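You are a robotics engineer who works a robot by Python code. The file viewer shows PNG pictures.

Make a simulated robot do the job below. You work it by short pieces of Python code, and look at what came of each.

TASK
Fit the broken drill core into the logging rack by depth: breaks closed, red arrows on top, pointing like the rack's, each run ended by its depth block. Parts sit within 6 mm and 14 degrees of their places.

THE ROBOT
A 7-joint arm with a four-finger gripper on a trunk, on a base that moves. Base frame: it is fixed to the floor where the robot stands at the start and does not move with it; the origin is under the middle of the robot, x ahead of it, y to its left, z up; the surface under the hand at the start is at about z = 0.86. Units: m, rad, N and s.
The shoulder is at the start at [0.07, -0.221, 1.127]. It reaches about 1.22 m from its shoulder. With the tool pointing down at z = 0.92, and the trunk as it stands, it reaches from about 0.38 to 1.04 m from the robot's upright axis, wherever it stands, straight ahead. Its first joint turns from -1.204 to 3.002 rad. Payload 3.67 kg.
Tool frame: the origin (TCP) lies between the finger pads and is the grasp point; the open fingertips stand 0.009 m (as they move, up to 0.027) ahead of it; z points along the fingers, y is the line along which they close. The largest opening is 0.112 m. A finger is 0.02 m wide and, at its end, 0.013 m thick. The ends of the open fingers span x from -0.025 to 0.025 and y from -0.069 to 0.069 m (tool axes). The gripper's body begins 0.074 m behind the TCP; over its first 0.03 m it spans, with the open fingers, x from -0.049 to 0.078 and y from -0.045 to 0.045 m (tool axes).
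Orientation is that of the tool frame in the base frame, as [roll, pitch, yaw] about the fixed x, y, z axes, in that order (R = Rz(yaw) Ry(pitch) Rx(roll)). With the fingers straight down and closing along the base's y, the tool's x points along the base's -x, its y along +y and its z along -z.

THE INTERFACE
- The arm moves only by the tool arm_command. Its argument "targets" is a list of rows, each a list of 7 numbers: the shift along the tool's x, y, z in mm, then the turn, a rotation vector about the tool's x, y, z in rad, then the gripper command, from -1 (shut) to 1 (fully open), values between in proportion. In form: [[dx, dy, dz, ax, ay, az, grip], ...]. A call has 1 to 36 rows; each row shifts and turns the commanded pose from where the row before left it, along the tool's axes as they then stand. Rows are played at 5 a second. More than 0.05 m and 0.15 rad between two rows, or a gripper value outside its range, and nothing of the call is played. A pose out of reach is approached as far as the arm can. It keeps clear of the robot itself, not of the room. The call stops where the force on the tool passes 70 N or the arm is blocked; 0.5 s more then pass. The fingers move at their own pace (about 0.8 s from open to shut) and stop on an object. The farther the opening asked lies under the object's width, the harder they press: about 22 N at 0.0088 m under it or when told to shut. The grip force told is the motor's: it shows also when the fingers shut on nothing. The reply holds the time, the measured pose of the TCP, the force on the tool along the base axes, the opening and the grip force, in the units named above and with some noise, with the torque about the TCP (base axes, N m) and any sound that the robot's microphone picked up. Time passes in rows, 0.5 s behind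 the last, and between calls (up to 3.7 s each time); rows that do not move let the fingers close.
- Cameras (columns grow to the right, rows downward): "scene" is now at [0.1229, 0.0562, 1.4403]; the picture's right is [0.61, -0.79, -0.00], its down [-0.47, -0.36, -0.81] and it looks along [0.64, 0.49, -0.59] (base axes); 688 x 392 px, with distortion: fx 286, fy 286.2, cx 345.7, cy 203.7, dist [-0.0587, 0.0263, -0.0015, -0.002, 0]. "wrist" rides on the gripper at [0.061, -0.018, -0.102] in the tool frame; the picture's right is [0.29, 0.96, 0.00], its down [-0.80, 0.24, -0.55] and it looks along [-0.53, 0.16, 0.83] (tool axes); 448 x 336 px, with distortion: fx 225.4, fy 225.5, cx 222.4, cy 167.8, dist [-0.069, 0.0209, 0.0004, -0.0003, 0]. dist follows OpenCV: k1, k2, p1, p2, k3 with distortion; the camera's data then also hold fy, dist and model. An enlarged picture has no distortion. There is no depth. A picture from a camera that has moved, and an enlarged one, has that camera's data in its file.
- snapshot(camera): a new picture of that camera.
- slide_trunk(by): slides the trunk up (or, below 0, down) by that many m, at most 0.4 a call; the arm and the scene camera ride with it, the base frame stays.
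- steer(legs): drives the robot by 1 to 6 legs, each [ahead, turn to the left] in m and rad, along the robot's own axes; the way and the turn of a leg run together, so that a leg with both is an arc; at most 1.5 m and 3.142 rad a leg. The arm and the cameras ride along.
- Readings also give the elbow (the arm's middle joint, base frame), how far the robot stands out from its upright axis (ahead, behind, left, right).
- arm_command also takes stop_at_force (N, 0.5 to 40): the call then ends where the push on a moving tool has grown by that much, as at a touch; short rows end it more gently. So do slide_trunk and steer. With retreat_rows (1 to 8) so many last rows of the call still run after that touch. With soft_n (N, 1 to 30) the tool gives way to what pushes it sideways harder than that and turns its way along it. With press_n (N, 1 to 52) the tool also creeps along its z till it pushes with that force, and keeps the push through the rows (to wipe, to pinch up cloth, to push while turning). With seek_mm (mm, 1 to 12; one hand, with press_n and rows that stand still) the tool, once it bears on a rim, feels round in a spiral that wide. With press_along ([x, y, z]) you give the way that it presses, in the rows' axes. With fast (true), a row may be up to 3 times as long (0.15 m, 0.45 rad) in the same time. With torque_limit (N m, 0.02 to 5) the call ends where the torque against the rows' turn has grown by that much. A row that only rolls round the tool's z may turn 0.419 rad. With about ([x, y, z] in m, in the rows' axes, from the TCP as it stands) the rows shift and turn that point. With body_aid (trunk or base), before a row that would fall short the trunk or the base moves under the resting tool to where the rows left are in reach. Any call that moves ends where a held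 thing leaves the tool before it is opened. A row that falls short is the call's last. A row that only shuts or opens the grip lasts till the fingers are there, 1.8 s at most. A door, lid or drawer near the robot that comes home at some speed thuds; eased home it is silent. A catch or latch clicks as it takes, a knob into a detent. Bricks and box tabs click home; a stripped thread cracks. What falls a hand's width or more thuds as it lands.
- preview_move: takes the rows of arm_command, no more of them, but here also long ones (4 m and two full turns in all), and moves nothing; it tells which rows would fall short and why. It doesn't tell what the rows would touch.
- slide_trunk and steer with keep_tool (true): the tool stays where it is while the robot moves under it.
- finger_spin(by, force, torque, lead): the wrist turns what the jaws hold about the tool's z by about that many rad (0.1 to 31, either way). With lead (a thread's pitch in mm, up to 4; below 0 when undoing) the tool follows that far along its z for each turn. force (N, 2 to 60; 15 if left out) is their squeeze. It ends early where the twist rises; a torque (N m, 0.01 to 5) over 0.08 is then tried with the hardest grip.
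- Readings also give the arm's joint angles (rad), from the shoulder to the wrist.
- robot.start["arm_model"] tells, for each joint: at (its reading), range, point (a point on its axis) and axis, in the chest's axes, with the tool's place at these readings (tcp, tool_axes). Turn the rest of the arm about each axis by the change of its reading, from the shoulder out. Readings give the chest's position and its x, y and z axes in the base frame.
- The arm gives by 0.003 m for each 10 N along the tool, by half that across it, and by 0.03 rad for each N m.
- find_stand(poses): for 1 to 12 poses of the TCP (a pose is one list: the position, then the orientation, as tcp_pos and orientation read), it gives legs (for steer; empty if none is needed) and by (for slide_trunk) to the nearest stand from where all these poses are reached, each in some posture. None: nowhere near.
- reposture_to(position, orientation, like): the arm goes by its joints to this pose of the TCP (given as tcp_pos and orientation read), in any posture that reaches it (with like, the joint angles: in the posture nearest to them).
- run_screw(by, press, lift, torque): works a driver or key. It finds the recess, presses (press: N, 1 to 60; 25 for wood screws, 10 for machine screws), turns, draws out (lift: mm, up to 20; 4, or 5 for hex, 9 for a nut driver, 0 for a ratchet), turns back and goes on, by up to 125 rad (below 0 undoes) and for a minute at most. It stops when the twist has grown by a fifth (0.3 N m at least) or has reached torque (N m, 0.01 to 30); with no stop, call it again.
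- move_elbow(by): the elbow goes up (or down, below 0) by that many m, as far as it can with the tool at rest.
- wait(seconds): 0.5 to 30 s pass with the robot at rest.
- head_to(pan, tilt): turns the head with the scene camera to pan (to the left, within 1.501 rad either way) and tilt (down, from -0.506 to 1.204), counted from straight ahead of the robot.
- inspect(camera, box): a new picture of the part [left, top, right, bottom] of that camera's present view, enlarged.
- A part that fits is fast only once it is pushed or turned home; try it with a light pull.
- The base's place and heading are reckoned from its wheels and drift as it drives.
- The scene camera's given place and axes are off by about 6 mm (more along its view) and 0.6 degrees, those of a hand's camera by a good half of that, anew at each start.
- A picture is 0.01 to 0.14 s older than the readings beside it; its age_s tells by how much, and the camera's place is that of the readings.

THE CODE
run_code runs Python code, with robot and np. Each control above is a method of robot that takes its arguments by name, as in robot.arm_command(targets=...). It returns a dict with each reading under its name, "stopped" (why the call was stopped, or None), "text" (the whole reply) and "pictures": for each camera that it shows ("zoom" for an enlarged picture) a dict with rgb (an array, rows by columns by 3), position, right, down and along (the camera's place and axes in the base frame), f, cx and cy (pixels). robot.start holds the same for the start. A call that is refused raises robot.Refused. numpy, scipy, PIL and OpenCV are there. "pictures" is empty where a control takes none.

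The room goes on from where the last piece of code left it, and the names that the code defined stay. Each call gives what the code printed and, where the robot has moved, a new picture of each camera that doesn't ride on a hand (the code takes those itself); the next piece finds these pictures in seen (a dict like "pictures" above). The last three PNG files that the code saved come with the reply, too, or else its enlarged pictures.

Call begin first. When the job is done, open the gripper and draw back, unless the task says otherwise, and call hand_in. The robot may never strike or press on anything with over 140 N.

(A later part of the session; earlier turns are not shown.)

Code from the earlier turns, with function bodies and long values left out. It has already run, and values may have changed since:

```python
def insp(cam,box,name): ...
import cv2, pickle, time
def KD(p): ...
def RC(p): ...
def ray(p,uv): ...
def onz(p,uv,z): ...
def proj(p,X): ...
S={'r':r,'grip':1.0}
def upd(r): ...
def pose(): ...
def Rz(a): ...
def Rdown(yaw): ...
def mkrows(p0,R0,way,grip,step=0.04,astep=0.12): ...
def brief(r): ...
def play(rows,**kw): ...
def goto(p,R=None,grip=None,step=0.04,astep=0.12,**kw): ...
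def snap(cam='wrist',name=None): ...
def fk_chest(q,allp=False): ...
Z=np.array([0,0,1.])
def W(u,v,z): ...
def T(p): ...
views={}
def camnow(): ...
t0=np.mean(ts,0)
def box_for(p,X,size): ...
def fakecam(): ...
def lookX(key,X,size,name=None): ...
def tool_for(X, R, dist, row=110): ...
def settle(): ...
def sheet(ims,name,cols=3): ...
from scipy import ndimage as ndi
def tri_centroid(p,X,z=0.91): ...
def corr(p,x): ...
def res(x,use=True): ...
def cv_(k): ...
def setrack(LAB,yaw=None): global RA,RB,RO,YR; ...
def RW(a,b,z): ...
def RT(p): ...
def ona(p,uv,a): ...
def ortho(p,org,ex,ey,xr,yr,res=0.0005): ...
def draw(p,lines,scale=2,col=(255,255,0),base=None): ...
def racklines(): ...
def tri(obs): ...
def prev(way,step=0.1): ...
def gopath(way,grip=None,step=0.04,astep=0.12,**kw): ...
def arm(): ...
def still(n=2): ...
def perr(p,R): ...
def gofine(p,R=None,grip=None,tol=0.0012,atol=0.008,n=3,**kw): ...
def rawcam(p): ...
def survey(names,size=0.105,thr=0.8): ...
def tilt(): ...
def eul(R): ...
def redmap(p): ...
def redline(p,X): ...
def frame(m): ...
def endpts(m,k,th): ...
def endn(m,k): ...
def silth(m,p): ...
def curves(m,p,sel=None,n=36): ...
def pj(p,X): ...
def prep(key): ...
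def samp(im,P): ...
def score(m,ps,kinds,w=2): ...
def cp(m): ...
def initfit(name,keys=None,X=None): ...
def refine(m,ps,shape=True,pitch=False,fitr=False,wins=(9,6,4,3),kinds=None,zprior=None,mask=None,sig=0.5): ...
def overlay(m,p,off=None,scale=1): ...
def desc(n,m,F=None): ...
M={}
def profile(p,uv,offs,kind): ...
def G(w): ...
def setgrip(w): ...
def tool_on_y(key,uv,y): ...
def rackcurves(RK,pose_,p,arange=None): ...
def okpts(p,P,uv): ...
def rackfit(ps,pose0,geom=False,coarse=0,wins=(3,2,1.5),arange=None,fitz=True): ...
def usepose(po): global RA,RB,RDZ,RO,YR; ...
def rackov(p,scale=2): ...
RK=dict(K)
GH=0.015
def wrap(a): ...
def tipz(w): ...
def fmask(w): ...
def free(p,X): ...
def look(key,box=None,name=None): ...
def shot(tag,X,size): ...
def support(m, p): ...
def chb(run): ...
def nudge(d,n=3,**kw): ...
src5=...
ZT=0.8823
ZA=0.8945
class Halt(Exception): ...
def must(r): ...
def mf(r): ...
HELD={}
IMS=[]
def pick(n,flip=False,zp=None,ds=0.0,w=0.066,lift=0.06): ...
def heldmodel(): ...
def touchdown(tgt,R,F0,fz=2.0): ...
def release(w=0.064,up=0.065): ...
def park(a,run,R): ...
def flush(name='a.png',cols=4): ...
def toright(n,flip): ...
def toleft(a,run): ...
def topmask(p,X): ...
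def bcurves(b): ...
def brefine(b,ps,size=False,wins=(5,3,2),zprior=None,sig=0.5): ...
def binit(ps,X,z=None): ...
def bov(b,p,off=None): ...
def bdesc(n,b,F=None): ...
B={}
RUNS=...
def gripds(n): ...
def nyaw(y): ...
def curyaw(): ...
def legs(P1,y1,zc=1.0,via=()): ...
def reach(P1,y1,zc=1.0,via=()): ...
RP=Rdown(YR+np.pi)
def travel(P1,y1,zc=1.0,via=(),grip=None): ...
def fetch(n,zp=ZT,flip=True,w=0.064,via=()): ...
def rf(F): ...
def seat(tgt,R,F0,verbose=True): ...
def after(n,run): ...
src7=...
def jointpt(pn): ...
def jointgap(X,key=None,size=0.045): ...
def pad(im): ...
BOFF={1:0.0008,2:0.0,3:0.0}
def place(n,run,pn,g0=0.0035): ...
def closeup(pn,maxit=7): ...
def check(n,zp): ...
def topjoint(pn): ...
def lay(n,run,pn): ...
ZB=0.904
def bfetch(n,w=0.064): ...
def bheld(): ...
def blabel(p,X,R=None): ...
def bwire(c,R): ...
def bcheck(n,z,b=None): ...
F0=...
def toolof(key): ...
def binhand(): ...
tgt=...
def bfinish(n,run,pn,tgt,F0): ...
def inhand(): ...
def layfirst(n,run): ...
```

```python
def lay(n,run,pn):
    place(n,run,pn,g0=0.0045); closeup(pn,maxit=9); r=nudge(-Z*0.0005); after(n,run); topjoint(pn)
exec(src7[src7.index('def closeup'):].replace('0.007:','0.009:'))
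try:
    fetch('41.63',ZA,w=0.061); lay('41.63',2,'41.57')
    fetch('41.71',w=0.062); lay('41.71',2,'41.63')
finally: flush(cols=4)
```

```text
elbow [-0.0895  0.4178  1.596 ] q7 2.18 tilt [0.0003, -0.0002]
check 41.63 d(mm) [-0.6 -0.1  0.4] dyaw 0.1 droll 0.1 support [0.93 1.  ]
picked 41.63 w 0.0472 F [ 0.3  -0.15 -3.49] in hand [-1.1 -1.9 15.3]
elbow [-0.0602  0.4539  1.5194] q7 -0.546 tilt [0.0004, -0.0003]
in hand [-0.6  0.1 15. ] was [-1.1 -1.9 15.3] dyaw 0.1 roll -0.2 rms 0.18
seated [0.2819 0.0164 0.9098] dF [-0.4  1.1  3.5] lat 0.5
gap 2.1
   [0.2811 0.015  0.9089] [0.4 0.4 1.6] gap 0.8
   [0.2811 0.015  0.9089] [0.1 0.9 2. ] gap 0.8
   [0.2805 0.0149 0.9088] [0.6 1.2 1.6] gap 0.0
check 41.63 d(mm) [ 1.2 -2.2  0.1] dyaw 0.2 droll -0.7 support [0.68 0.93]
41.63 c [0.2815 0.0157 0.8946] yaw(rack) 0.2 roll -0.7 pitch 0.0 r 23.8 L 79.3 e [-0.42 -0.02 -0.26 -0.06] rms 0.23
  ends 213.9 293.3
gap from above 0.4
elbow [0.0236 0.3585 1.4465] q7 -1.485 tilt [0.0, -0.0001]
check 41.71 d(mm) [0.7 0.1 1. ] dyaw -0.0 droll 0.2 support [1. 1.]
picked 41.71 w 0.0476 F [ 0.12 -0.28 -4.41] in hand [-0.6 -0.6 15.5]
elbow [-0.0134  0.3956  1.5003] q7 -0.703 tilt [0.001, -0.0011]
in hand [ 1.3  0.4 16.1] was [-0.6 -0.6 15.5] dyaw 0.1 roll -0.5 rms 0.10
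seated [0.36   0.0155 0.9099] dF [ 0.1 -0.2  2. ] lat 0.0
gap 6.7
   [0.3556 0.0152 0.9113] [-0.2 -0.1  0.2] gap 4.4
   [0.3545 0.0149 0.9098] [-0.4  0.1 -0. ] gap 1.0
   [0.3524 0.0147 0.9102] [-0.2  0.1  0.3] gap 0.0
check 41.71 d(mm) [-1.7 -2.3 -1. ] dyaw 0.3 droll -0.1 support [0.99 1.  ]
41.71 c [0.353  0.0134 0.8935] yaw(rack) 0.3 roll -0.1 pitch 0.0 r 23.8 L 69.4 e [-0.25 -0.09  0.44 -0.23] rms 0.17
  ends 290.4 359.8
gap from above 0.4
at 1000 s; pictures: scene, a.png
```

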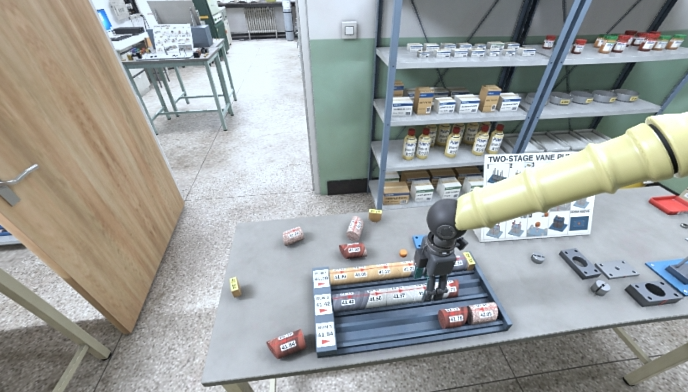

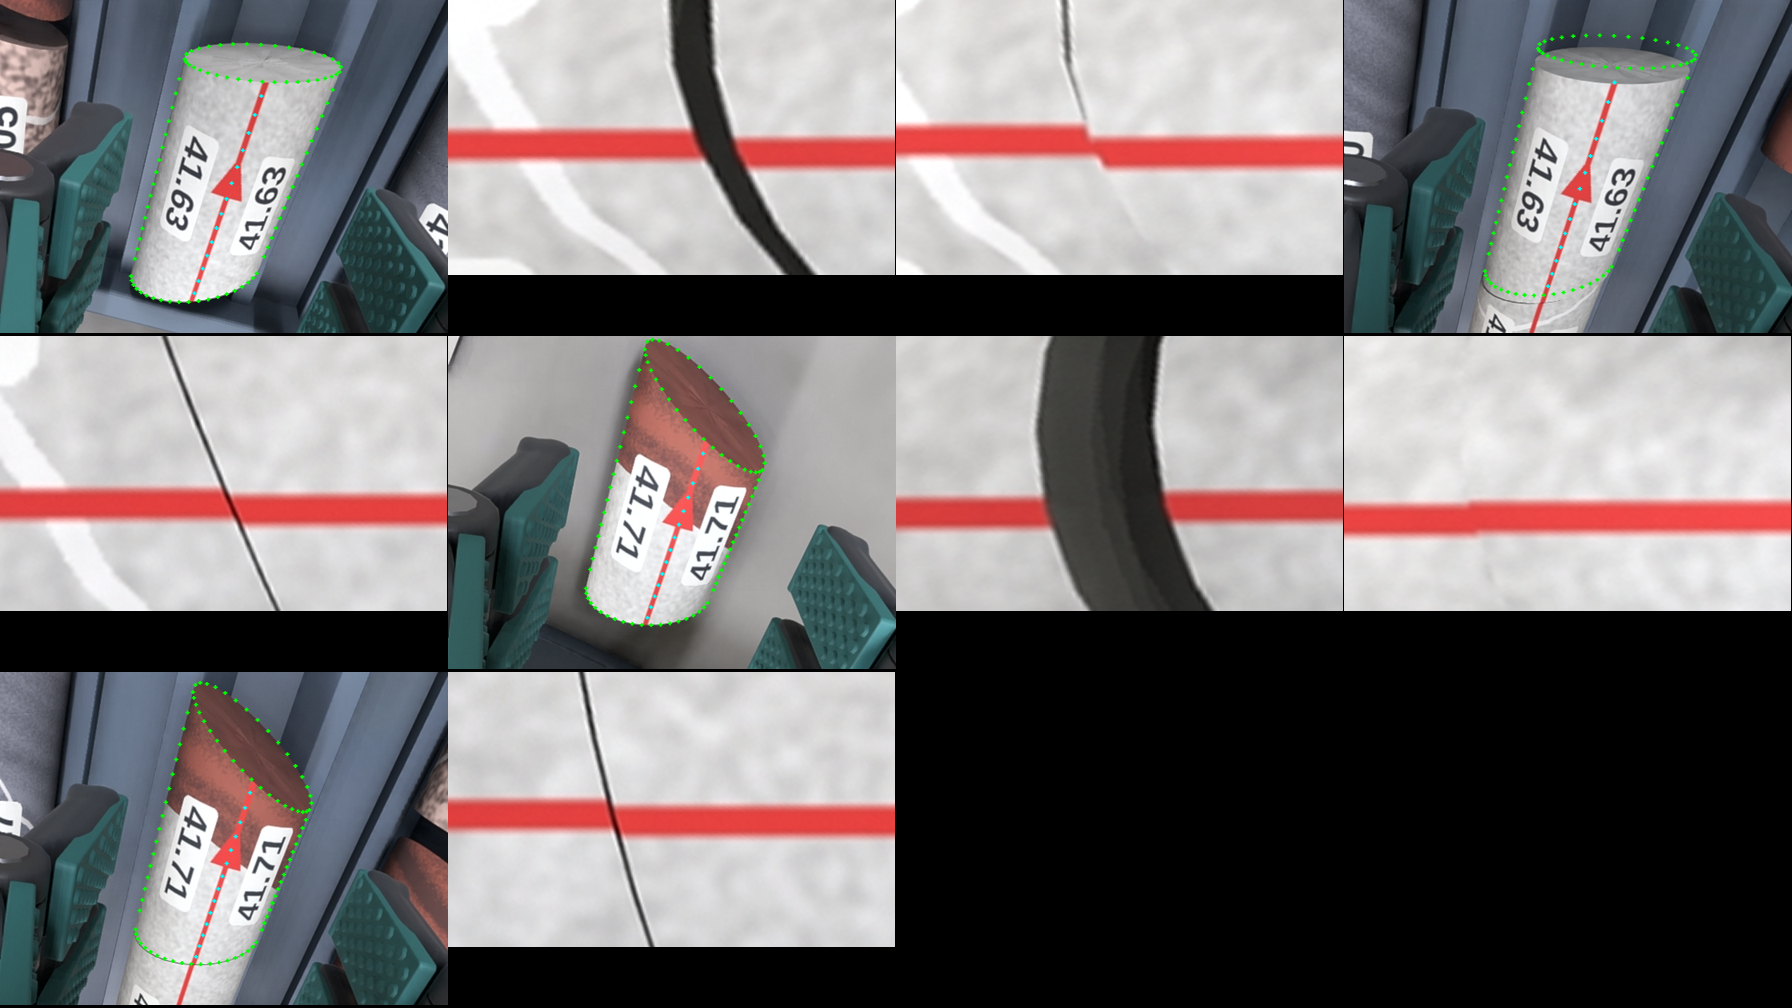

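```python
try:
    fetch('41.78',ZA,w=0.061); lay('41.78',2,'41.71')
    bfetch('b41.84')
finally: flush(cols=4)
```

```text
elbow [-0.0461  0.3854  1.5611] q7 2.595 tilt [0.0004, -0.0008]
check 41.78 d(mm) [ 0.8  0.9 -0.7] dyaw 0.1 droll 1.1 support [0.99 1.  ]
picked 41.78 w 0.0473 F [-0.08 -0.19 -3.68] in hand [-9.7  1.2 15.9]
elbow [0.0164 0.3489 1.4792] q7 -0.86 tilt [0.0007, -0.0008]
in hand [-9.5  0.5 16.6] was [-9.7  1.2 15.9] dyaw 0.0 roll 0.3 rms 0.09
seated [0.4304 0.0151 0.9101] dF [1.3 0.5 5.1] lat -0.5
gap 2.5
   [0.4299 0.0164 0.9098] [ 2.  -0.6  5.3] gap 1.3
   [0.4285 0.0162 0.9102] [ 1.3 -1.   4.7] gap 0.0
check 41.78 d(mm) [ 0.1 -0.3  0.3] dyaw 0.4 droll 0.2 support [0.93 1.  ]
41.78 c [0.419  0.0145 0.8948] yaw(rack) 0.4 roll 0.2 pitch 0.0 r 23.8 L 59.0 e [ 0.43 -0.25 -0.    0.01] rms 0.17
  ends 361.6 420.7
gap from above 0.0
elbow [-0.5724  0.6112  1.5289] q7 2.477 tilt [0.0001, 0.0002]
bcheck b41.84 [0.1 0.1 0.6] dyaw -0.5 label [19.8 46.1]
t 1061.8 p [0.2747, 1.1627, 0.9143] o [-3.135, -0.002, 2.313] F [-0.4, 0.3, 1.9] w 0.0467 gf 20.7 stop None
t 1064.0 p [0.2735, 1.1622, 0.9651] o [3.139, 0.0, 2.312] F [-0.4, 0.1, -0.8] w 0.0467 gf 21.4 stop None
block in hand [-16.2   0.3  10.3] was [-16.8  -0.7  10.3] dyaw 0.0 label [19.6 43.6] cam-tcp [ 0.4  0.6 -2.2]
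at 1064 s; pictures: scene, a.png
```

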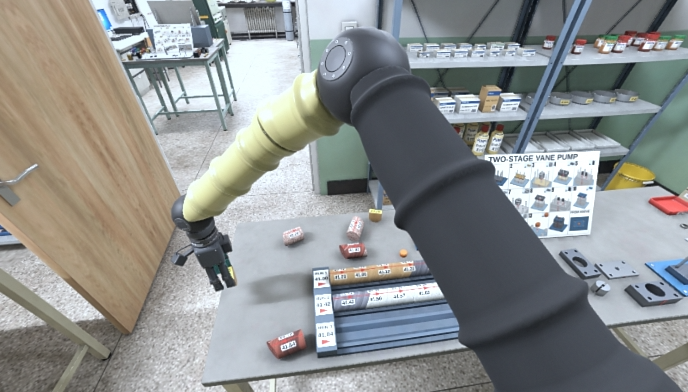

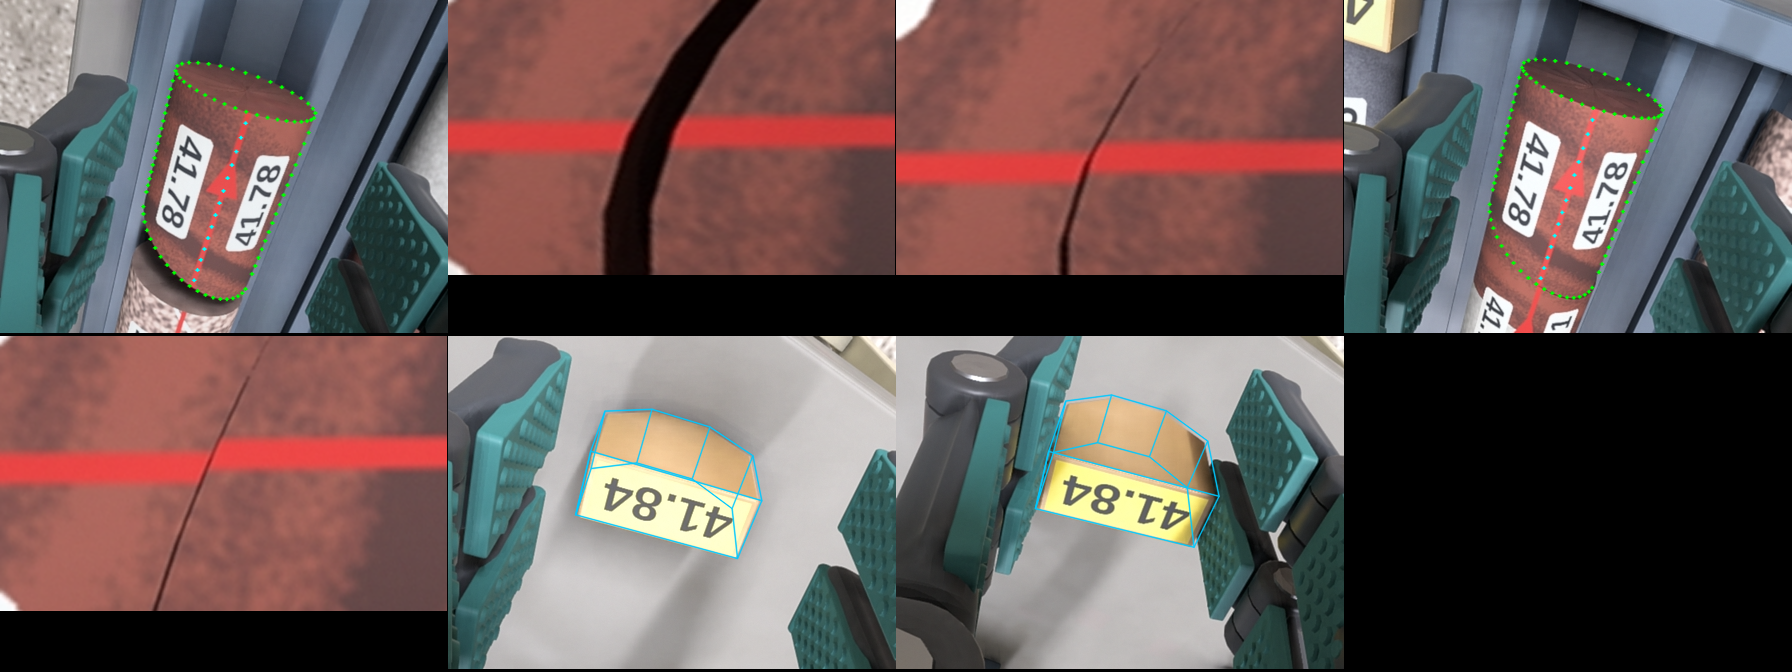

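```python
def wall_edge(p,b,z=0.898):
    im=ortho(p,RW(RK['a1'],b,z),RA,RB,(-0.008,0.022),(-0.02,0.02),0.0001).astype(float).mean(-1)
    pr=np.abs(np.gradient(ndi.gaussian_filter1d(im.mean(0),2))); a=np.arange(len(pr))*0.1-8
    pk=[(round(a[i],1),round(pr[i],2)) for i in range(3,len(pr)-3) if pr[i]==pr[max(0,i-6):i+7].max() and pr[i]>0.15*pr.max()]
    return pk
def core_end(p,pn):
    X=jointpt(pn); im=ortho(p,X,RA,RB,(-0.008,0.008),(-0.004,0.004),0.0001).astype(np.float32)
    rd=cv2.blur(im[...,0]-np.maximum(im[...,1],im[...,2]),(1,7)).max(0); i=np.argmin(np.gradient(ndi.gaussian_filter1d(rd,2))[5:-5])+5
    return RT(X)[0]+i*0.0001-0.008
try:
    n='b41.84'; run=2; pn='41.78'; HELD['c'][0]=-0.0162
    P=np.r_[(RW(0.46,chb(run),0)-RP@t0)[:2],1.0]+RA*0.015
    travel(P,YR+np.pi,zc=1.02); must(goto(P,RP)); settle(); ch,an=binhand(); HELD['c']=ch
    k=shot('slot',RW(0.462,chb(run),0.905),0.07); p=prep(k); IMS.append(p['rgb'])
    print('core end',core_end(p,pn),'a1',RK['a1'],'wall edges',wall_edge(p,chb(run)))
finally: flush(cols=3)
```

```text
elbow [0.0413 0.3204 1.4469] q7 -0.812 tilt [0.0007, -0.0013]
block in hand [-16.5   0.6  10.3] was [-16.2  -0.7  10.3] dyaw -0.5 label [18.9 43.5] cam-tcp [-2.   2.   1.4]
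core end 0.4468018239577557 a1 0.47190568632000074 wall edges [(np.float64(-6.0), np.float64(1.94)), (np.float64(-2.6), np.float64(10.31)), (np.float64(9.9), np.float64(5.84)), (np.float64(10.7), np.float64(4.62))]
at 1071 s; pictures: scene, a.png
```

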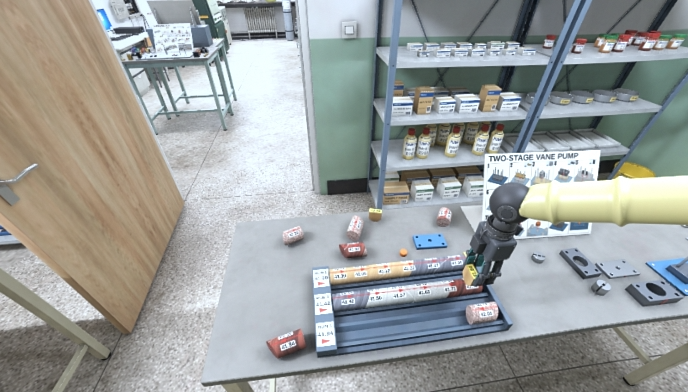

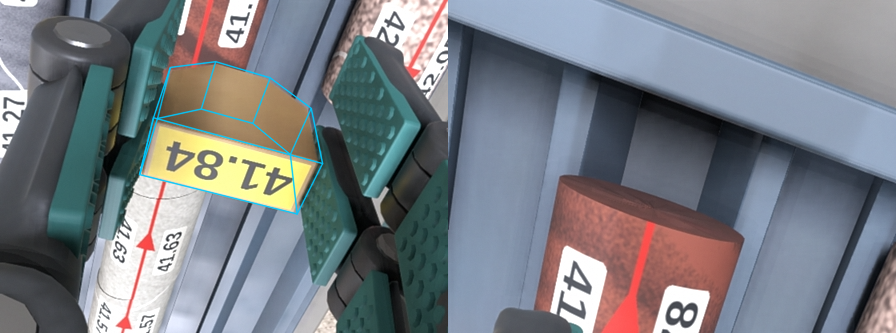

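```python
def wallgap(run):
    k=shot('slot',RW(RK['a1']+0.003,chb(run),0.898),0.06); p=prep(k); tp,Rt=toolof(k)
    pk=wall_edge(p,chb(run)); 
    cand=[(s1+s2,a1) for a1,s1 in pk for a2,s2 in pk if 12.3<a2-a1<14.6 and -5<a1<4]
    if not cand: IMS.append(p['rgb']); raise Halt('wall edge not found %s'%pk)
    aw=RK['a1']+max(cand)[1]/1000
    face=RT(tp+Rt@(HELD['c']+np.array([0.0098,0,0.045])))
    return aw-face[0],face,p
def binsert(n,run,pn,slack):
    cc=RW(RK['a1']-0.0006-0.0098-slack/2,chb(run)+BOFF[run],ZB+ZA-ZT); tgt=cc-RP@(HELD['c']*[1,0,1])
    must(gofine(tgt+Z*0.051,RP,tol=0.0008,step=0.015)); r=still(4); F0=mf(r)
    for stage,hh in enumerate((0.051,0.031)):
        if stage:
            r=upd(robot.arm_command(targets=[[0,0,2.5,0,0,0,S['grip']]]*8,stop_at_force=3)); r=still(3); d=rf(mf(r)-F0); print('stage',RT(pose()[0]),d.round(1))
            if np.abs(d).max()>2: raise Halt('contact on the way in')
        for i in range(6):
            g,face,p=wallgap(run); print('  wall gap %.1f'%(g*1000),face)
            e=g-slack/2
            if abs(e)<0.0006: break
            nudge(RA*np.clip(e*0.6,-0.001,0.001),n=2)
        IMS.append(p['rgb'])
    r=upd(robot.arm_command(targets=[[0,0,2.0,0,0,0,S['grip']]]*6,stop_at_force=3)); r=still(3); d=rf(mf(r)-F0); print('in',RT(pose()[0]),d.round(1))
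    if d[2]>2: raise Halt('contact on the way in')
    return tgt,F0
try:
    tgt,F0=binsert('b41.84',2,'41.78',0.0029)
    IMS.append(views[shot('end',RW(0.458,chb(2),0.915),0.11)]['rgb'])
finally: flush(cols=3)
```

```text
wall gap 2.8 [0.4695 0.016  0.9222]
  wall gap 2.2 [0.4697 0.015  0.9214]
  wall gap 1.2 [0.471  0.0152 0.9229]
stage [0.4771 0.0162 0.9569] [-0.   0.3  0. ]
  wall gap 1.2 [0.4717 0.0155 0.9026]
in [0.4782 0.0149 0.9452] [-0.   0.5 -0.4]
at 1083 s; pictures: scene, a.png
```

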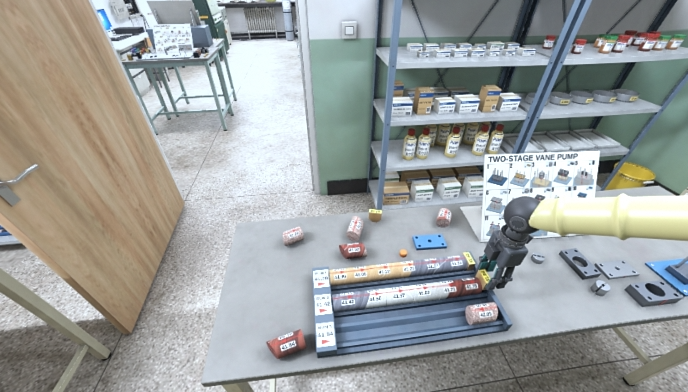

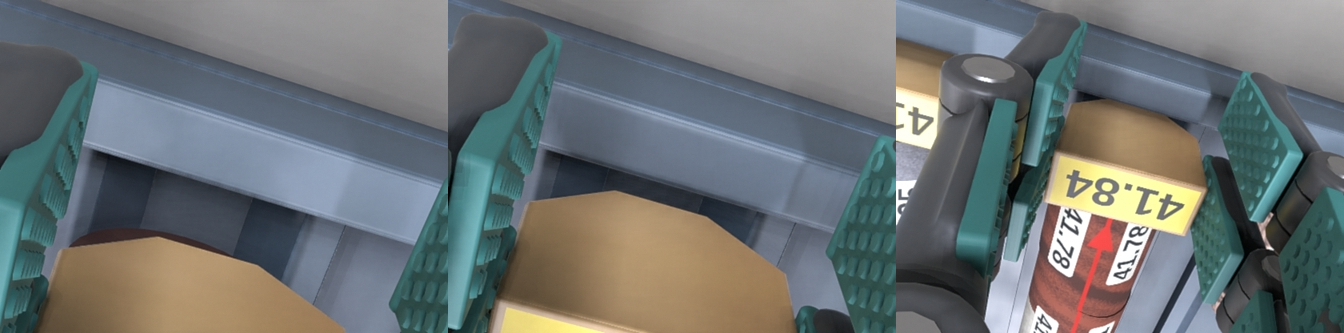

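```python
def bdown(n,run,pn,tgt,F0):
    h=pose()[0][2]-tgt[2]-0.0025; k=max(1,int(np.ceil(h/0.002)))
    r=upd(robot.arm_command(targets=[[0,0,float(h*1000/k),0,0,0,S['grip']]]*k,stop_at_force=3)); r=still(3)
    for i in range(10):
        d=rf(mf(r)-F0); print('  ',RT(pose()[0]),d.round(1))
        if d[2]>2 and pose()[0][2]>tgt[2]+0.004: raise Halt('touch too high')
        if abs(d[1])>1.2: r=nudge(RB*np.sign(d[1])*0.0005)
        elif d[2]>1.5: break
        else: r=nudge(-Z*0.0008)
    r=nudge(-RA*0.0006+Z*0.0003); print('  ',RT(pose()[0]),rf(mf(r)-F0).round(1))
    h=bheld(); release(0.060,0.05); settle()
    must(goto(np.r_[(h['c']-RP@t0)[:2],0.985]+RA*0.022,RP)); settle()
    B[n]=h; good,q,im=bcheck(n,ZB+ZA-ZT); IMS.append(im); B[n]=q
    print(n,RT(q['c']),'centre from head %.1f'%((RT(q['c'])[0]-RK['a0'])*1000),'yaw %.1f'%np.degrees(wrap(q['yaw']-YR)))
try:
    bdown('b41.84',2,'41.78',tgt,F0)
    fetch('41.84')
finally: flush(cols=3)
```

```text
[0.4782 0.016  0.9289] [0.3 0.2 0.1]
   [0.4783 0.016  0.9287] [0.  0.1 0.1]
   [0.4771 0.0172 0.9291] [ 0.2  0.2 -0.2]
   [0.4779 0.0181 0.9277] [ 0.4 -0.2  1.4]
   [0.4779 0.0181 0.9277] [0.5 0.3 1.7]
   [0.4779 0.0181 0.9277] [-0.4  0.4  1.5]
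bcheck b41.84 [ 2.4  1.6 -1.3] dyaw -0.6 label [19.6 45.9]
b41.84 [0.459  0.0161 0.9162] centre from head 431.1 yaw 179.5
elbow [-0.4316  0.5921  1.5927] q7 2.988 tilt [0.0004, -0.0005]
check 41.84 d(mm) [-0.   0.3  0.8] dyaw 0.2 droll 0.3 support [1. 1.]
picked 41.84 w 0.0477 F [-0.21 -0.01 -4.94] in hand [-3.  -0.  23.7]
at 1111 s; pictures: scene, a.png
```

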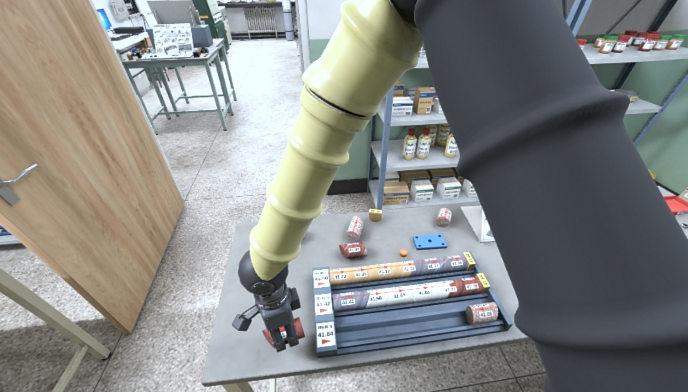

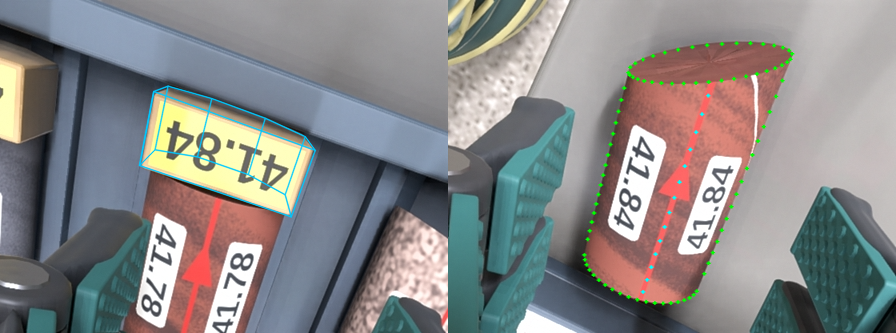

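```python
r=still(3); print(r['text'])
q,p,c=inhand(); IMS.append(overlay(q,p)); flush()
```

```text
time_s: 1111.6
tcp_pos: [0.1905, 0.9299, 0.9658]
orientation: [-3.139, 0.004, 2.305]
contact_force: [0.8, -0.3, -4.9]
mean force: [-0.45, -0.17, -4.82]
torque: [0.01, 0.0, -0.02]
width: 0.0477
gripper_force: 21.6
joint angles: [2.309, -0.218, 0.735, 2.154, -1.112, -0.454, 2.916]
elbow: [0.2689, 0.7225, 1.6153]
joints allow a turn about the tool's z of: [0.175, -6.109]
trunk travel left (down, up): [-0.743, 0.097]
robot x, y, heading: [-0.192, 0.6455, 0.342]
stands out: [0.553, 0.28, 0.3, 0.301]
chest position: [-0.1913, 0.647, 1.2946]
chest axes: [[0.9418, 0.3363, -0.0004], [-0.3363, 0.9418, 0.0], [0.0003, 0.0001, 1.0]]
head pan, tilt: [0.002, 0.702]
in hand [-3.   0.3 24.3] was [-3.  -0.  23.7] dyaw -0.1 roll 0.4 rms 0.12
at 1112 s; pictures: scene, a.png
```

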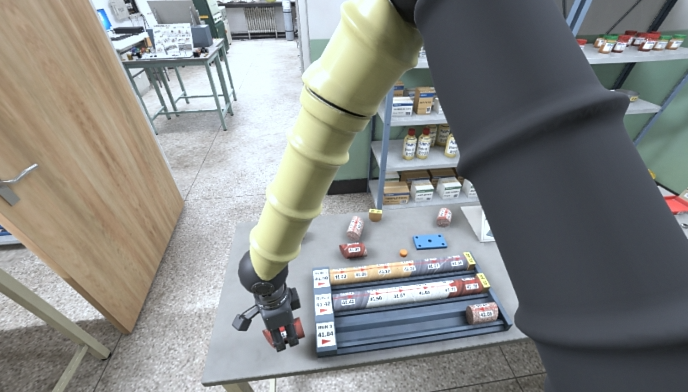

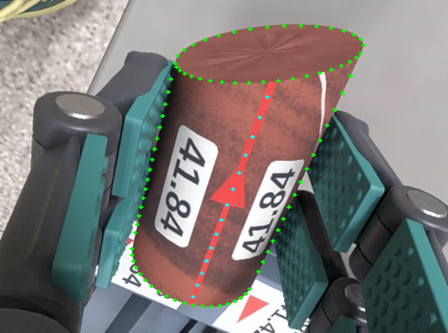

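```python
def setdown_table(P,yaw):
    R=Rdown(yaw); tgt=np.array(P)*[1,1,0]+Z*ZT-R@(HELD['c']*[1,0,1])
    must(gofine(tgt+Z*0.03,R,step=0.015,astep=0.08)); r=still(3); F0=mf(r)
    touchdown(tgt,R,F0); h=heldmodel(); h['pitch']=0; h['c'][2]=ZT; release(0.064,0.05); M[h_n]=h
try:
    h_n=n='41.84'
    setdown_table(W(-0.79,0.68,0),YR+1.2); arm()
    pick(n,True,ZT,gripds(n),0.064)
    if abs(HELD['c'][2]-GH)>0.003: raise Halt('shallow grip')
    layfirst(n,3)
finally: flush(cols=3)
```

```text
down at [-0.1463  0.0055  0.9061] dF [-1.1  0.2  2.2]
tcpT [-0.7911  0.6772  0.9549] elbowT [-0.4539  0.634   1.523 ] q [2.068, -0.108, 0.867, 1.916, -1.21, -0.747, 1.932]
check 41.84 d(mm) [ 1.3  0.4 -0.6] dyaw 0.1 droll 0.7 support [1. 1.]
picked 41.84 w 0.0472 F [-0.06 -0.29 -5.25] in hand [-1.6 -0.5 14.8]
elbow [-0.201   0.5726  1.5243] q7 0.037 tilt [0.0003, 0.0003]
in hand [-2.4  0.5 15.8] was [-1.6 -0.5 14.8] dyaw 0.2 roll 0.4 rms 0.12
seated [ 0.073  -0.0676  0.9104] dF [0.2 0.5 2.3] lat 0.0
   [ 0.0734 -0.0674  0.9105] [-0.2  0.3  0.1] head gap 3.5
   [ 0.0727 -0.0687  0.9087] [0.3 0.2 1.1] head gap 2.8
   [ 0.0727 -0.0687  0.9087] [0.3 0.4 1.8] head gap 2.8
   [ 0.0705 -0.0685  0.9103] [0.9 0.8 2.9] head gap 0.5
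check 41.84 d(mm) [-0.9 -1.1 -0.9] dyaw -0.2 droll 0.4 support [1. 1.]
41.84 c [ 0.0672 -0.069   0.8936] yaw(rack) -0.2 roll 0.4 pitch 0.0 r 23.8 L 79.3 e [ 0.   -0.01 -0.42 -0.05] rms 0.10
  ends -0.4 78.9
at 1162 s; pictures: scene, a.png
```

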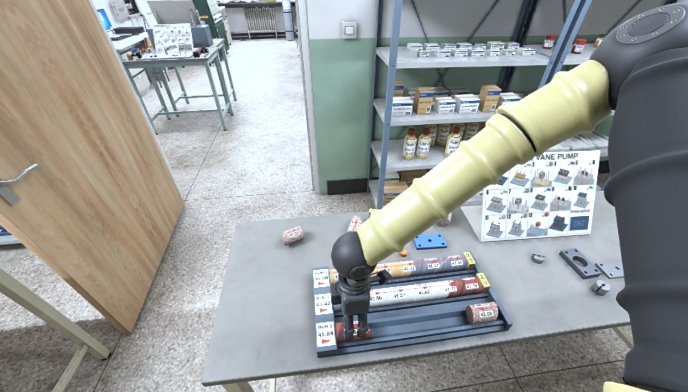

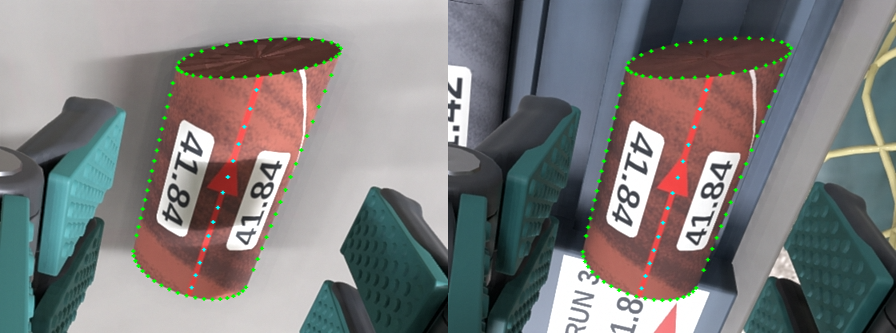

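```python
exec(src5[src5.index('def pick'):src5.index('def heldmodel')].replace("    setgrip(0.03); r=still(1)","    if perr(GP,Rg)[0]>0.003 or perr(GP,Rg)[1]>0.025: raise Halt('grip pose not reached %s'%(perr(GP,Rg),))\n    setgrip(0.03); r=still(1)"))
def moveaside(P,yaw):
    global h_n
    h_n=HELD['n']; travel(np.array(P)*[1,1,0]+Z*(ZT+GH),yaw); setdown_table(P,yaw); settle()
    good,q,im=check(h_n,ZT); IMS.append(im); M[h_n]=q; desc(h_n,q)
try:
    fetch('42.12'); moveaside(W(-0.79,0.76,0),YR+np.pi)
    fetch('41.92',w=0.062); lay('41.92',3,'41.84')
finally: flush(cols=4)
```

```text
elbow [-0.221   0.6296  1.396 ] q7 -1.97 tilt [0.0003, -0.0001]
check 42.12 d(mm) [-0.2 -2.4 -0.2] dyaw -0.2 droll -0.6 support [0.96 1.  ]
picked 42.12 w 0.0474 F [-0.15  0.13 -3.52] in hand [-0.  -1.6 15.3]
elbow [-0.416   0.6496  1.4977] q7 -0.194 tilt [0.0003, 0.0002]
down at [-0.1449  0.0882  0.8976] dF [-0.9 -0.6  4.1]
check 42.12 d(mm) [ 0.5 -1.  -0.5] dyaw 0.0 droll 1.6 support [1. 1.]
42.12 c [-0.7886  0.7608  0.8818] yaw(rack) -0.1 roll 1.6 pitch 0.0 r 23.8 L 79.5 e [ 0.12 -0.02  0.44 -0.17] rms 0.23
elbow [-0.2182  0.607   1.4773] q7 -0.635 tilt [0.0005, -0.0004]
check 41.92 d(mm) [ 1.2  0.1 -0.1] dyaw 0.0 droll 0.4 support [1. 1.]
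picked 41.92 w 0.0472 F [ 0.16 -0.1  -4.54] in hand [-1.8 -1.3 14.7]
elbow [-0.1524  0.5228  1.5489] q7 -0.087 tilt [0.0008, 0.0003]
in hand [-1.1  0.3 14.6] was [-1.8 -1.3 14.7] dyaw 0.2 roll 0.4 rms 0.19
seated [ 0.1466 -0.0691  0.9088] dF [-0.5 -0.9  4.4] lat 0.0
gap 1.4
   [ 0.1445 -0.0666  0.9094] [ 0.7 -0.5  2. ] gap 0.8
   [ 0.1447 -0.0675  0.9102] [0.8 0.3 1.6] gap 0.0
check 41.92 d(mm) [-1.  -1.8 -0.3] dyaw 0.4 droll 0.1 support [0.99 1.  ]
41.92 c [ 0.1426 -0.0681  0.8942] yaw(rack) 0.4 roll 0.1 pitch 0.0 r 23.8 L 69.2 e [-0.41 -0.08 -0.26 -0.08] rms 0.21
  ends 80.1 149.3
gap from above 0.5
at 1233 s; pictures: scene, a.png
```

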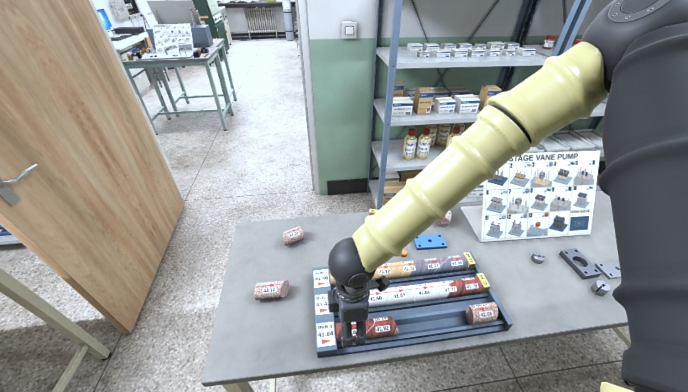

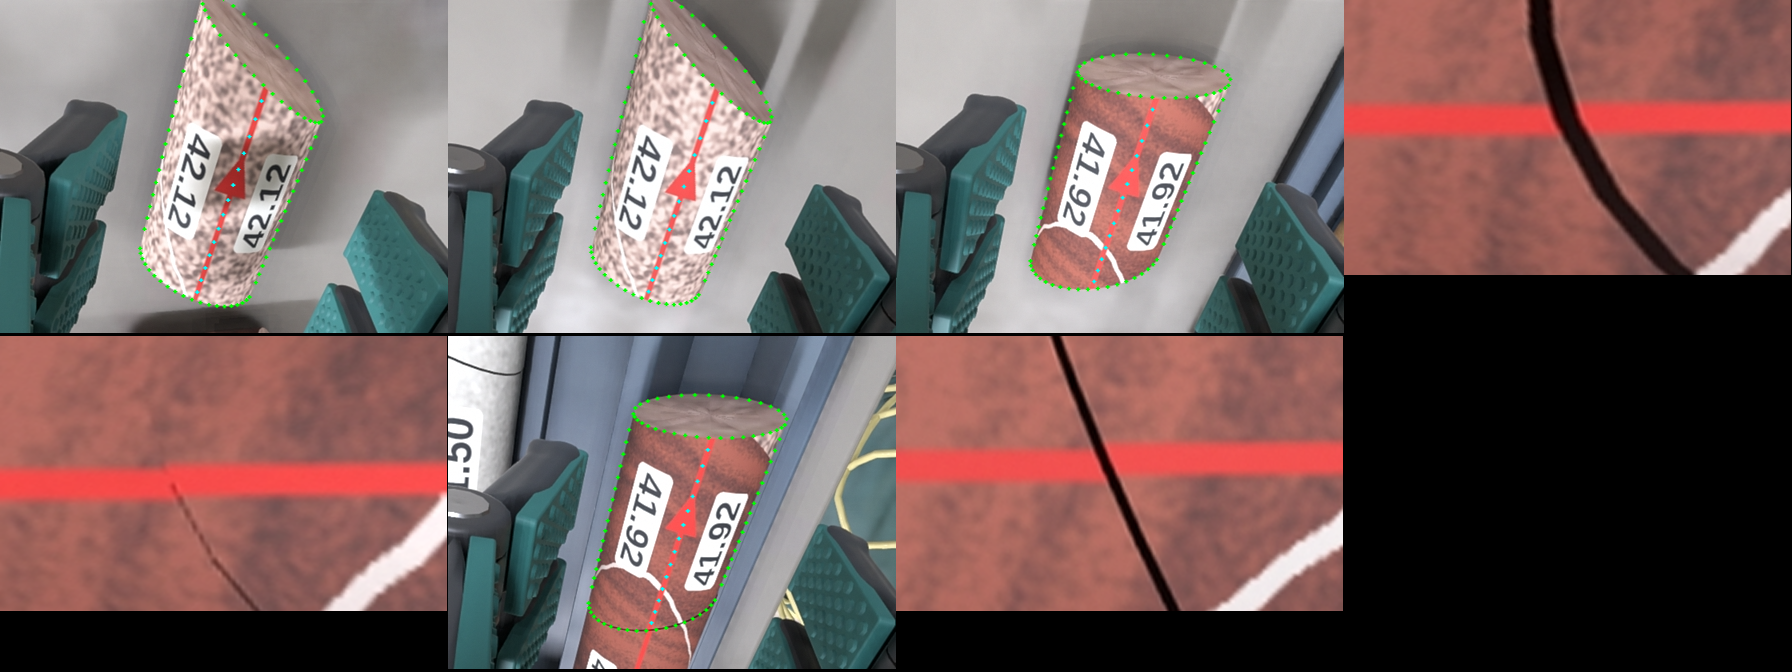

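```python
try:
    n='41.99'; m=M[n]
    travel(W(-0.26,0.94,ZT+GH),m['yaw'],grip=G(0.064),zc=1.02)
    must(goto(m['c']*[1,1,0]+Z*0.99,Rdown(m['yaw']),step=0.015,stop_at_force=6)); arm()
    look('pl',None,'w.png')
    insp('scene',[380,120,560,260],'b.png')
finally: flush()
```

```text
elbow [-0.1384  0.5453  1.4946] q7 0.922 tilt [0.0004, -0.0005]
tcpT [-0.1732  0.98    0.9905] elbowT [-0.1207  0.56    1.4398] q [1.965, 0.552, 0.583, 1.236, -0.916, -1.026, 0.742]
(389, 688, 3) 2.69 times; it has an f, cx and cy of its own
at 1242 s; pictures: scene, w.png, b.png
```

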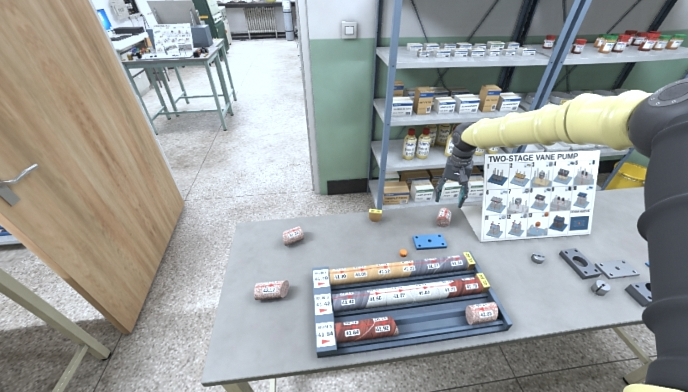

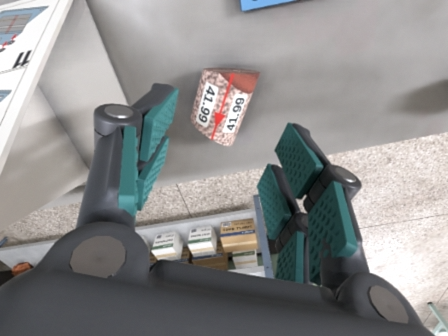

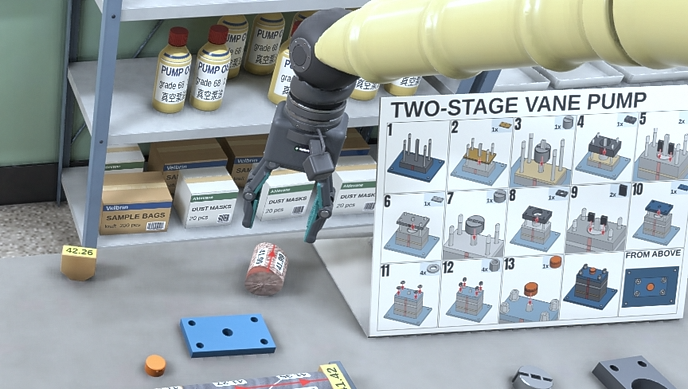

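```python
try:
    pick('41.99',False,ZT,0.0,0.064); arm()
    must(goto(W(-0.26,0.94,1.0),step=0.02))
    moveaside(W(-0.56,0.91,0),YR+0.9)
    fetch('41.99'); lay('41.99',3,'41.92')
finally: flush(cols=4)
```

```text
check 41.99 d(mm) [ 0.8  1.  -1. ] dyaw -0.2 droll -0.3 support [0.89 1.  ]
picked 41.99 w 0.0474 F [ 0.1   0.08 -2.65] in hand [-0.7 -0.8 15.2]
tcpT [-0.1733  0.9814  0.9578] elbowT [-0.1251  0.5679  1.42  ] q [1.918, 0.543, 0.586, 1.213, -0.915, -1.0, 0.742]
elbow [-0.3169  0.6239  1.5194] q7 1.45 tilt [0.0009, -0.0011]
down at [0.0815 0.2404 0.897 ] dF [-0.8  0.   3.5]
check 41.99 d(mm) [ 0.4  1.3 -0.3] dyaw 0.3 droll 0.4 support [0.99 1.  ]
41.99 c [-0.5606  0.9111  0.882 ] yaw(rack) 51.8 roll 0.4 pitch 0.0 r 23.8 L 58.8 e [-0.26 -0.08  0.28 -0.05] rms 0.26
elbow [-0.227   0.6287  1.4142] q7 -1.522 tilt [0.0004, -0.0002]
check 41.99 d(mm) [-1.5 -1.1  0.8] dyaw -0.3 droll -0.3 support [0.97 1.  ]
picked 41.99 w 0.0475 F [ 0.03  0.19 -2.69] in hand [-3.4  0.1 14.7]
elbow [-0.045   0.4628  1.4766] q7 -0.232 tilt [0.0009, 0.0003]
in hand [-3.   0.3 14.8] was [-3.4  0.1 14.7] dyaw -0.1 roll -0.4 rms 0.17
seated [ 0.2126 -0.0684  0.9098] dF [0.6 0.3 3.7] lat 0.0
gap 3.0
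   [ 0.2118 -0.0697  0.9095] [ 0.1 -0.4  0.4] gap 0.7
   [ 0.2108 -0.0692  0.9092] [ 0.1 -0.4  0.4] gap 0.0
check 41.99 d(mm) [-1.5 -0.6 -0.5] dyaw 0.2 droll 0.2 support [0.88 1.  ]
41.99 c [ 0.2064 -0.07    0.894 ] yaw(rack) 0.2 roll 0.2 pitch 0.0 r 23.8 L 58.8 e [-0.26 -0.08  0.28 -0.05] rms 0.27
  ends 149.0 207.9
gap from above 0.0
at 1311 s; pictures: scene, a.png
```

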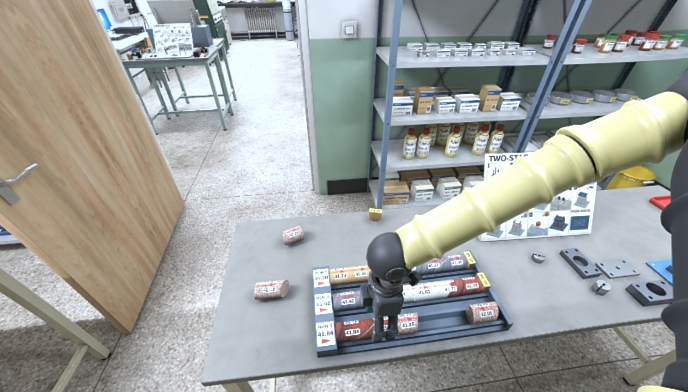

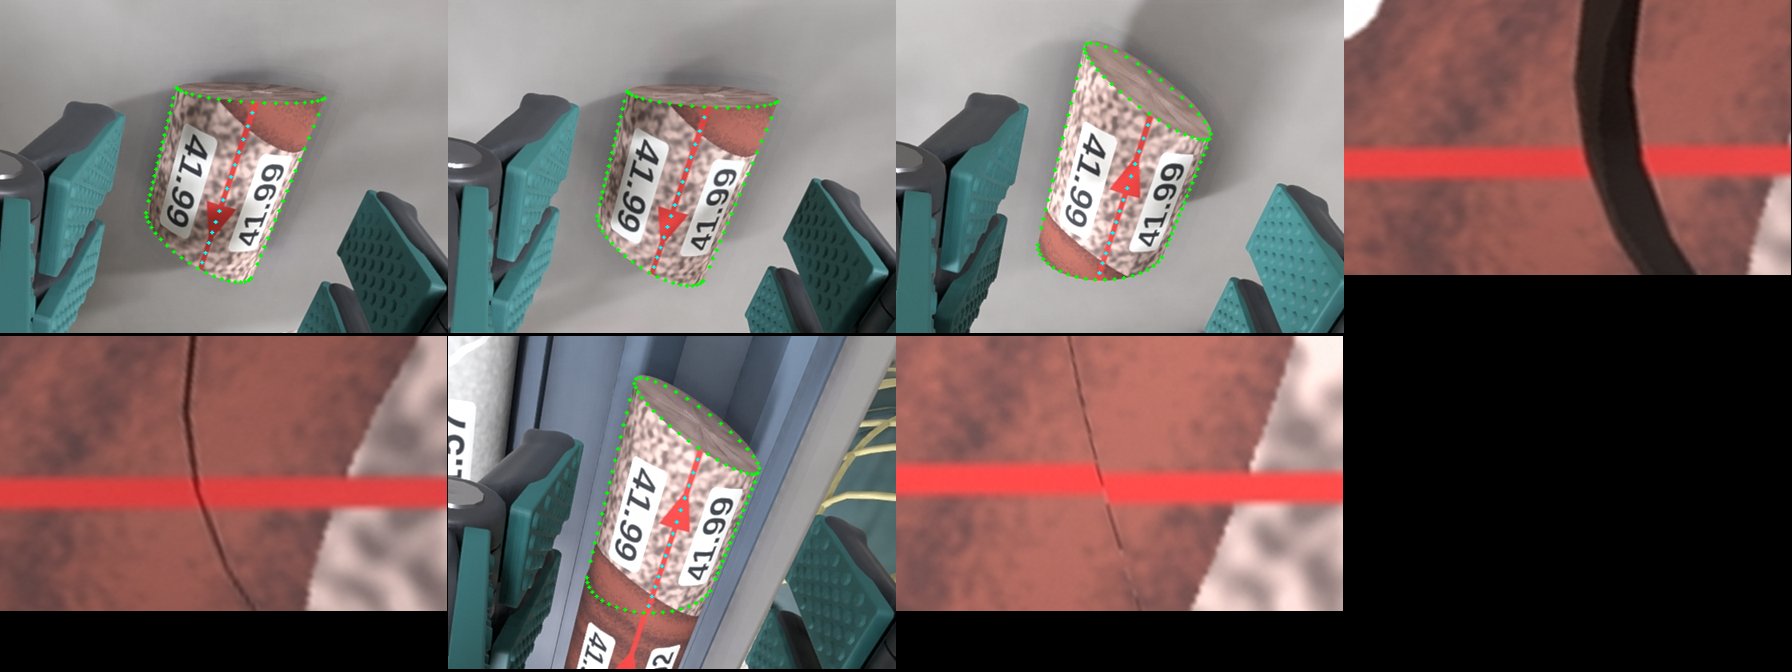

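```python
NOM={}
for run,L in RUNS.items():
    d0=float(L[0]); ds_=[float(x) for x in L]+[d0+0.42]
    for i,n in enumerate(L): NOM[n]=(ds_[i]-d0,ds_[i+1]-d0)
def blend(n):
    a=RT(M[n]['c'])[0]+M[n]['L']/2-RK['a0']; t=max(a,0.5*(a+NOM[n][1])); M[n]['c']=M[n]['c']+RA*(t-a)
BOFF[3]=-0.0003
try:
    M['42.05']['pitch']=0
    blend('41.99'); fetch('42.05',ZA,w=0.061); lay('42.05',3,'41.99')
    blend('42.05'); M['42.12']['roll']=0; fetch('42.12'); lay('42.12',3,'42.05')
finally: flush(cols=4)
```

```text
elbow [0.067  0.2587 1.3963] q7 2.379 tilt [0.0005, -0.0003]
check 42.05 d(mm) [-0.2  0.1 -1. ] dyaw 0.1 droll 0.1 support [0.9 1. ]
picked 42.05 w 0.0472 F [-0.18 -0.5  -3.07] in hand [-1.1 -0.5 16.2]
elbow [0.0011 0.4006 1.4573] q7 -0.398 tilt [0.0007, -0.001]
in hand [-0.8  0.4 15.9] was [-1.1 -0.5 16.2] dyaw -0.0 roll 0.4 rms 0.16
seated [ 0.2772 -0.0687  0.9093] dF [ 1.5 -0.1  4.4] lat 0.0
gap 3.5
   [ 0.2751 -0.0696  0.9108] [1.1 0.9 4.2] gap 1.4
   [ 0.273  -0.0693  0.9105] [-0.  -0.2  1.1] gap 0.0
check 42.05 d(mm) [-0.5  0.8 -0.7] dyaw -0.1 droll 0.0 support [0.92 1.  ]
42.05 c [ 0.2718 -0.0679  0.8938] yaw(rack) -0.1 roll 0.0 pitch 0.0 r 23.8 L 69.3 e [ 0.27 -0.1   0.11  0.01] rms 0.20
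  ends 209.3 278.5
gap from above 0.8
elbow [-0.3772  0.6632  1.4399] q7 -0.14 tilt [0.0005, -0.0007]
check 42.12 d(mm) [-1.2 -1.1  0.3] dyaw 0.3 droll 1.7 support [1. 1.]
picked 42.12 w 0.047 F [-0.25 -0.08 -3.62] in hand [ 0.3  0.2 14.4]
elbow [0.0441 0.3257 1.428 ] q7 -0.59 tilt [0.0002, -0.0005]
in hand [ 0.6  0.3 14.3] was [ 0.3  0.2 14.4] dyaw 0.1 roll 1.3 rms 0.13
seated [ 0.3503 -0.0668  0.91  ] dF [ 1.3 -0.4  4.4] lat 0.0
gap 1.9
   [ 0.3492 -0.067   0.9094] [ 0.4 -1.   2. ] gap 0.6
   [ 0.3492 -0.067   0.9094] [ 0.5 -0.2  1.8] gap 0.7
   [ 0.349  -0.067   0.9094] [ 1.3 -1.3  1.8] gap 0.0
check 42.12 d(mm) [-1.5 -1.7 -0.8] dyaw -0.1 droll 0.5 support [0.91 1.  ]
42.12 c [ 0.348  -0.069   0.8937] yaw(rack) -0.1 roll 0.5 pitch 0.0 r 23.8 L 79.5 e [ 0.12 -0.02  0.44 -0.17] rms 0.16
  ends 280.4 359.9
gap from above 0.9
at 1399 s; pictures: scene, a.png
```

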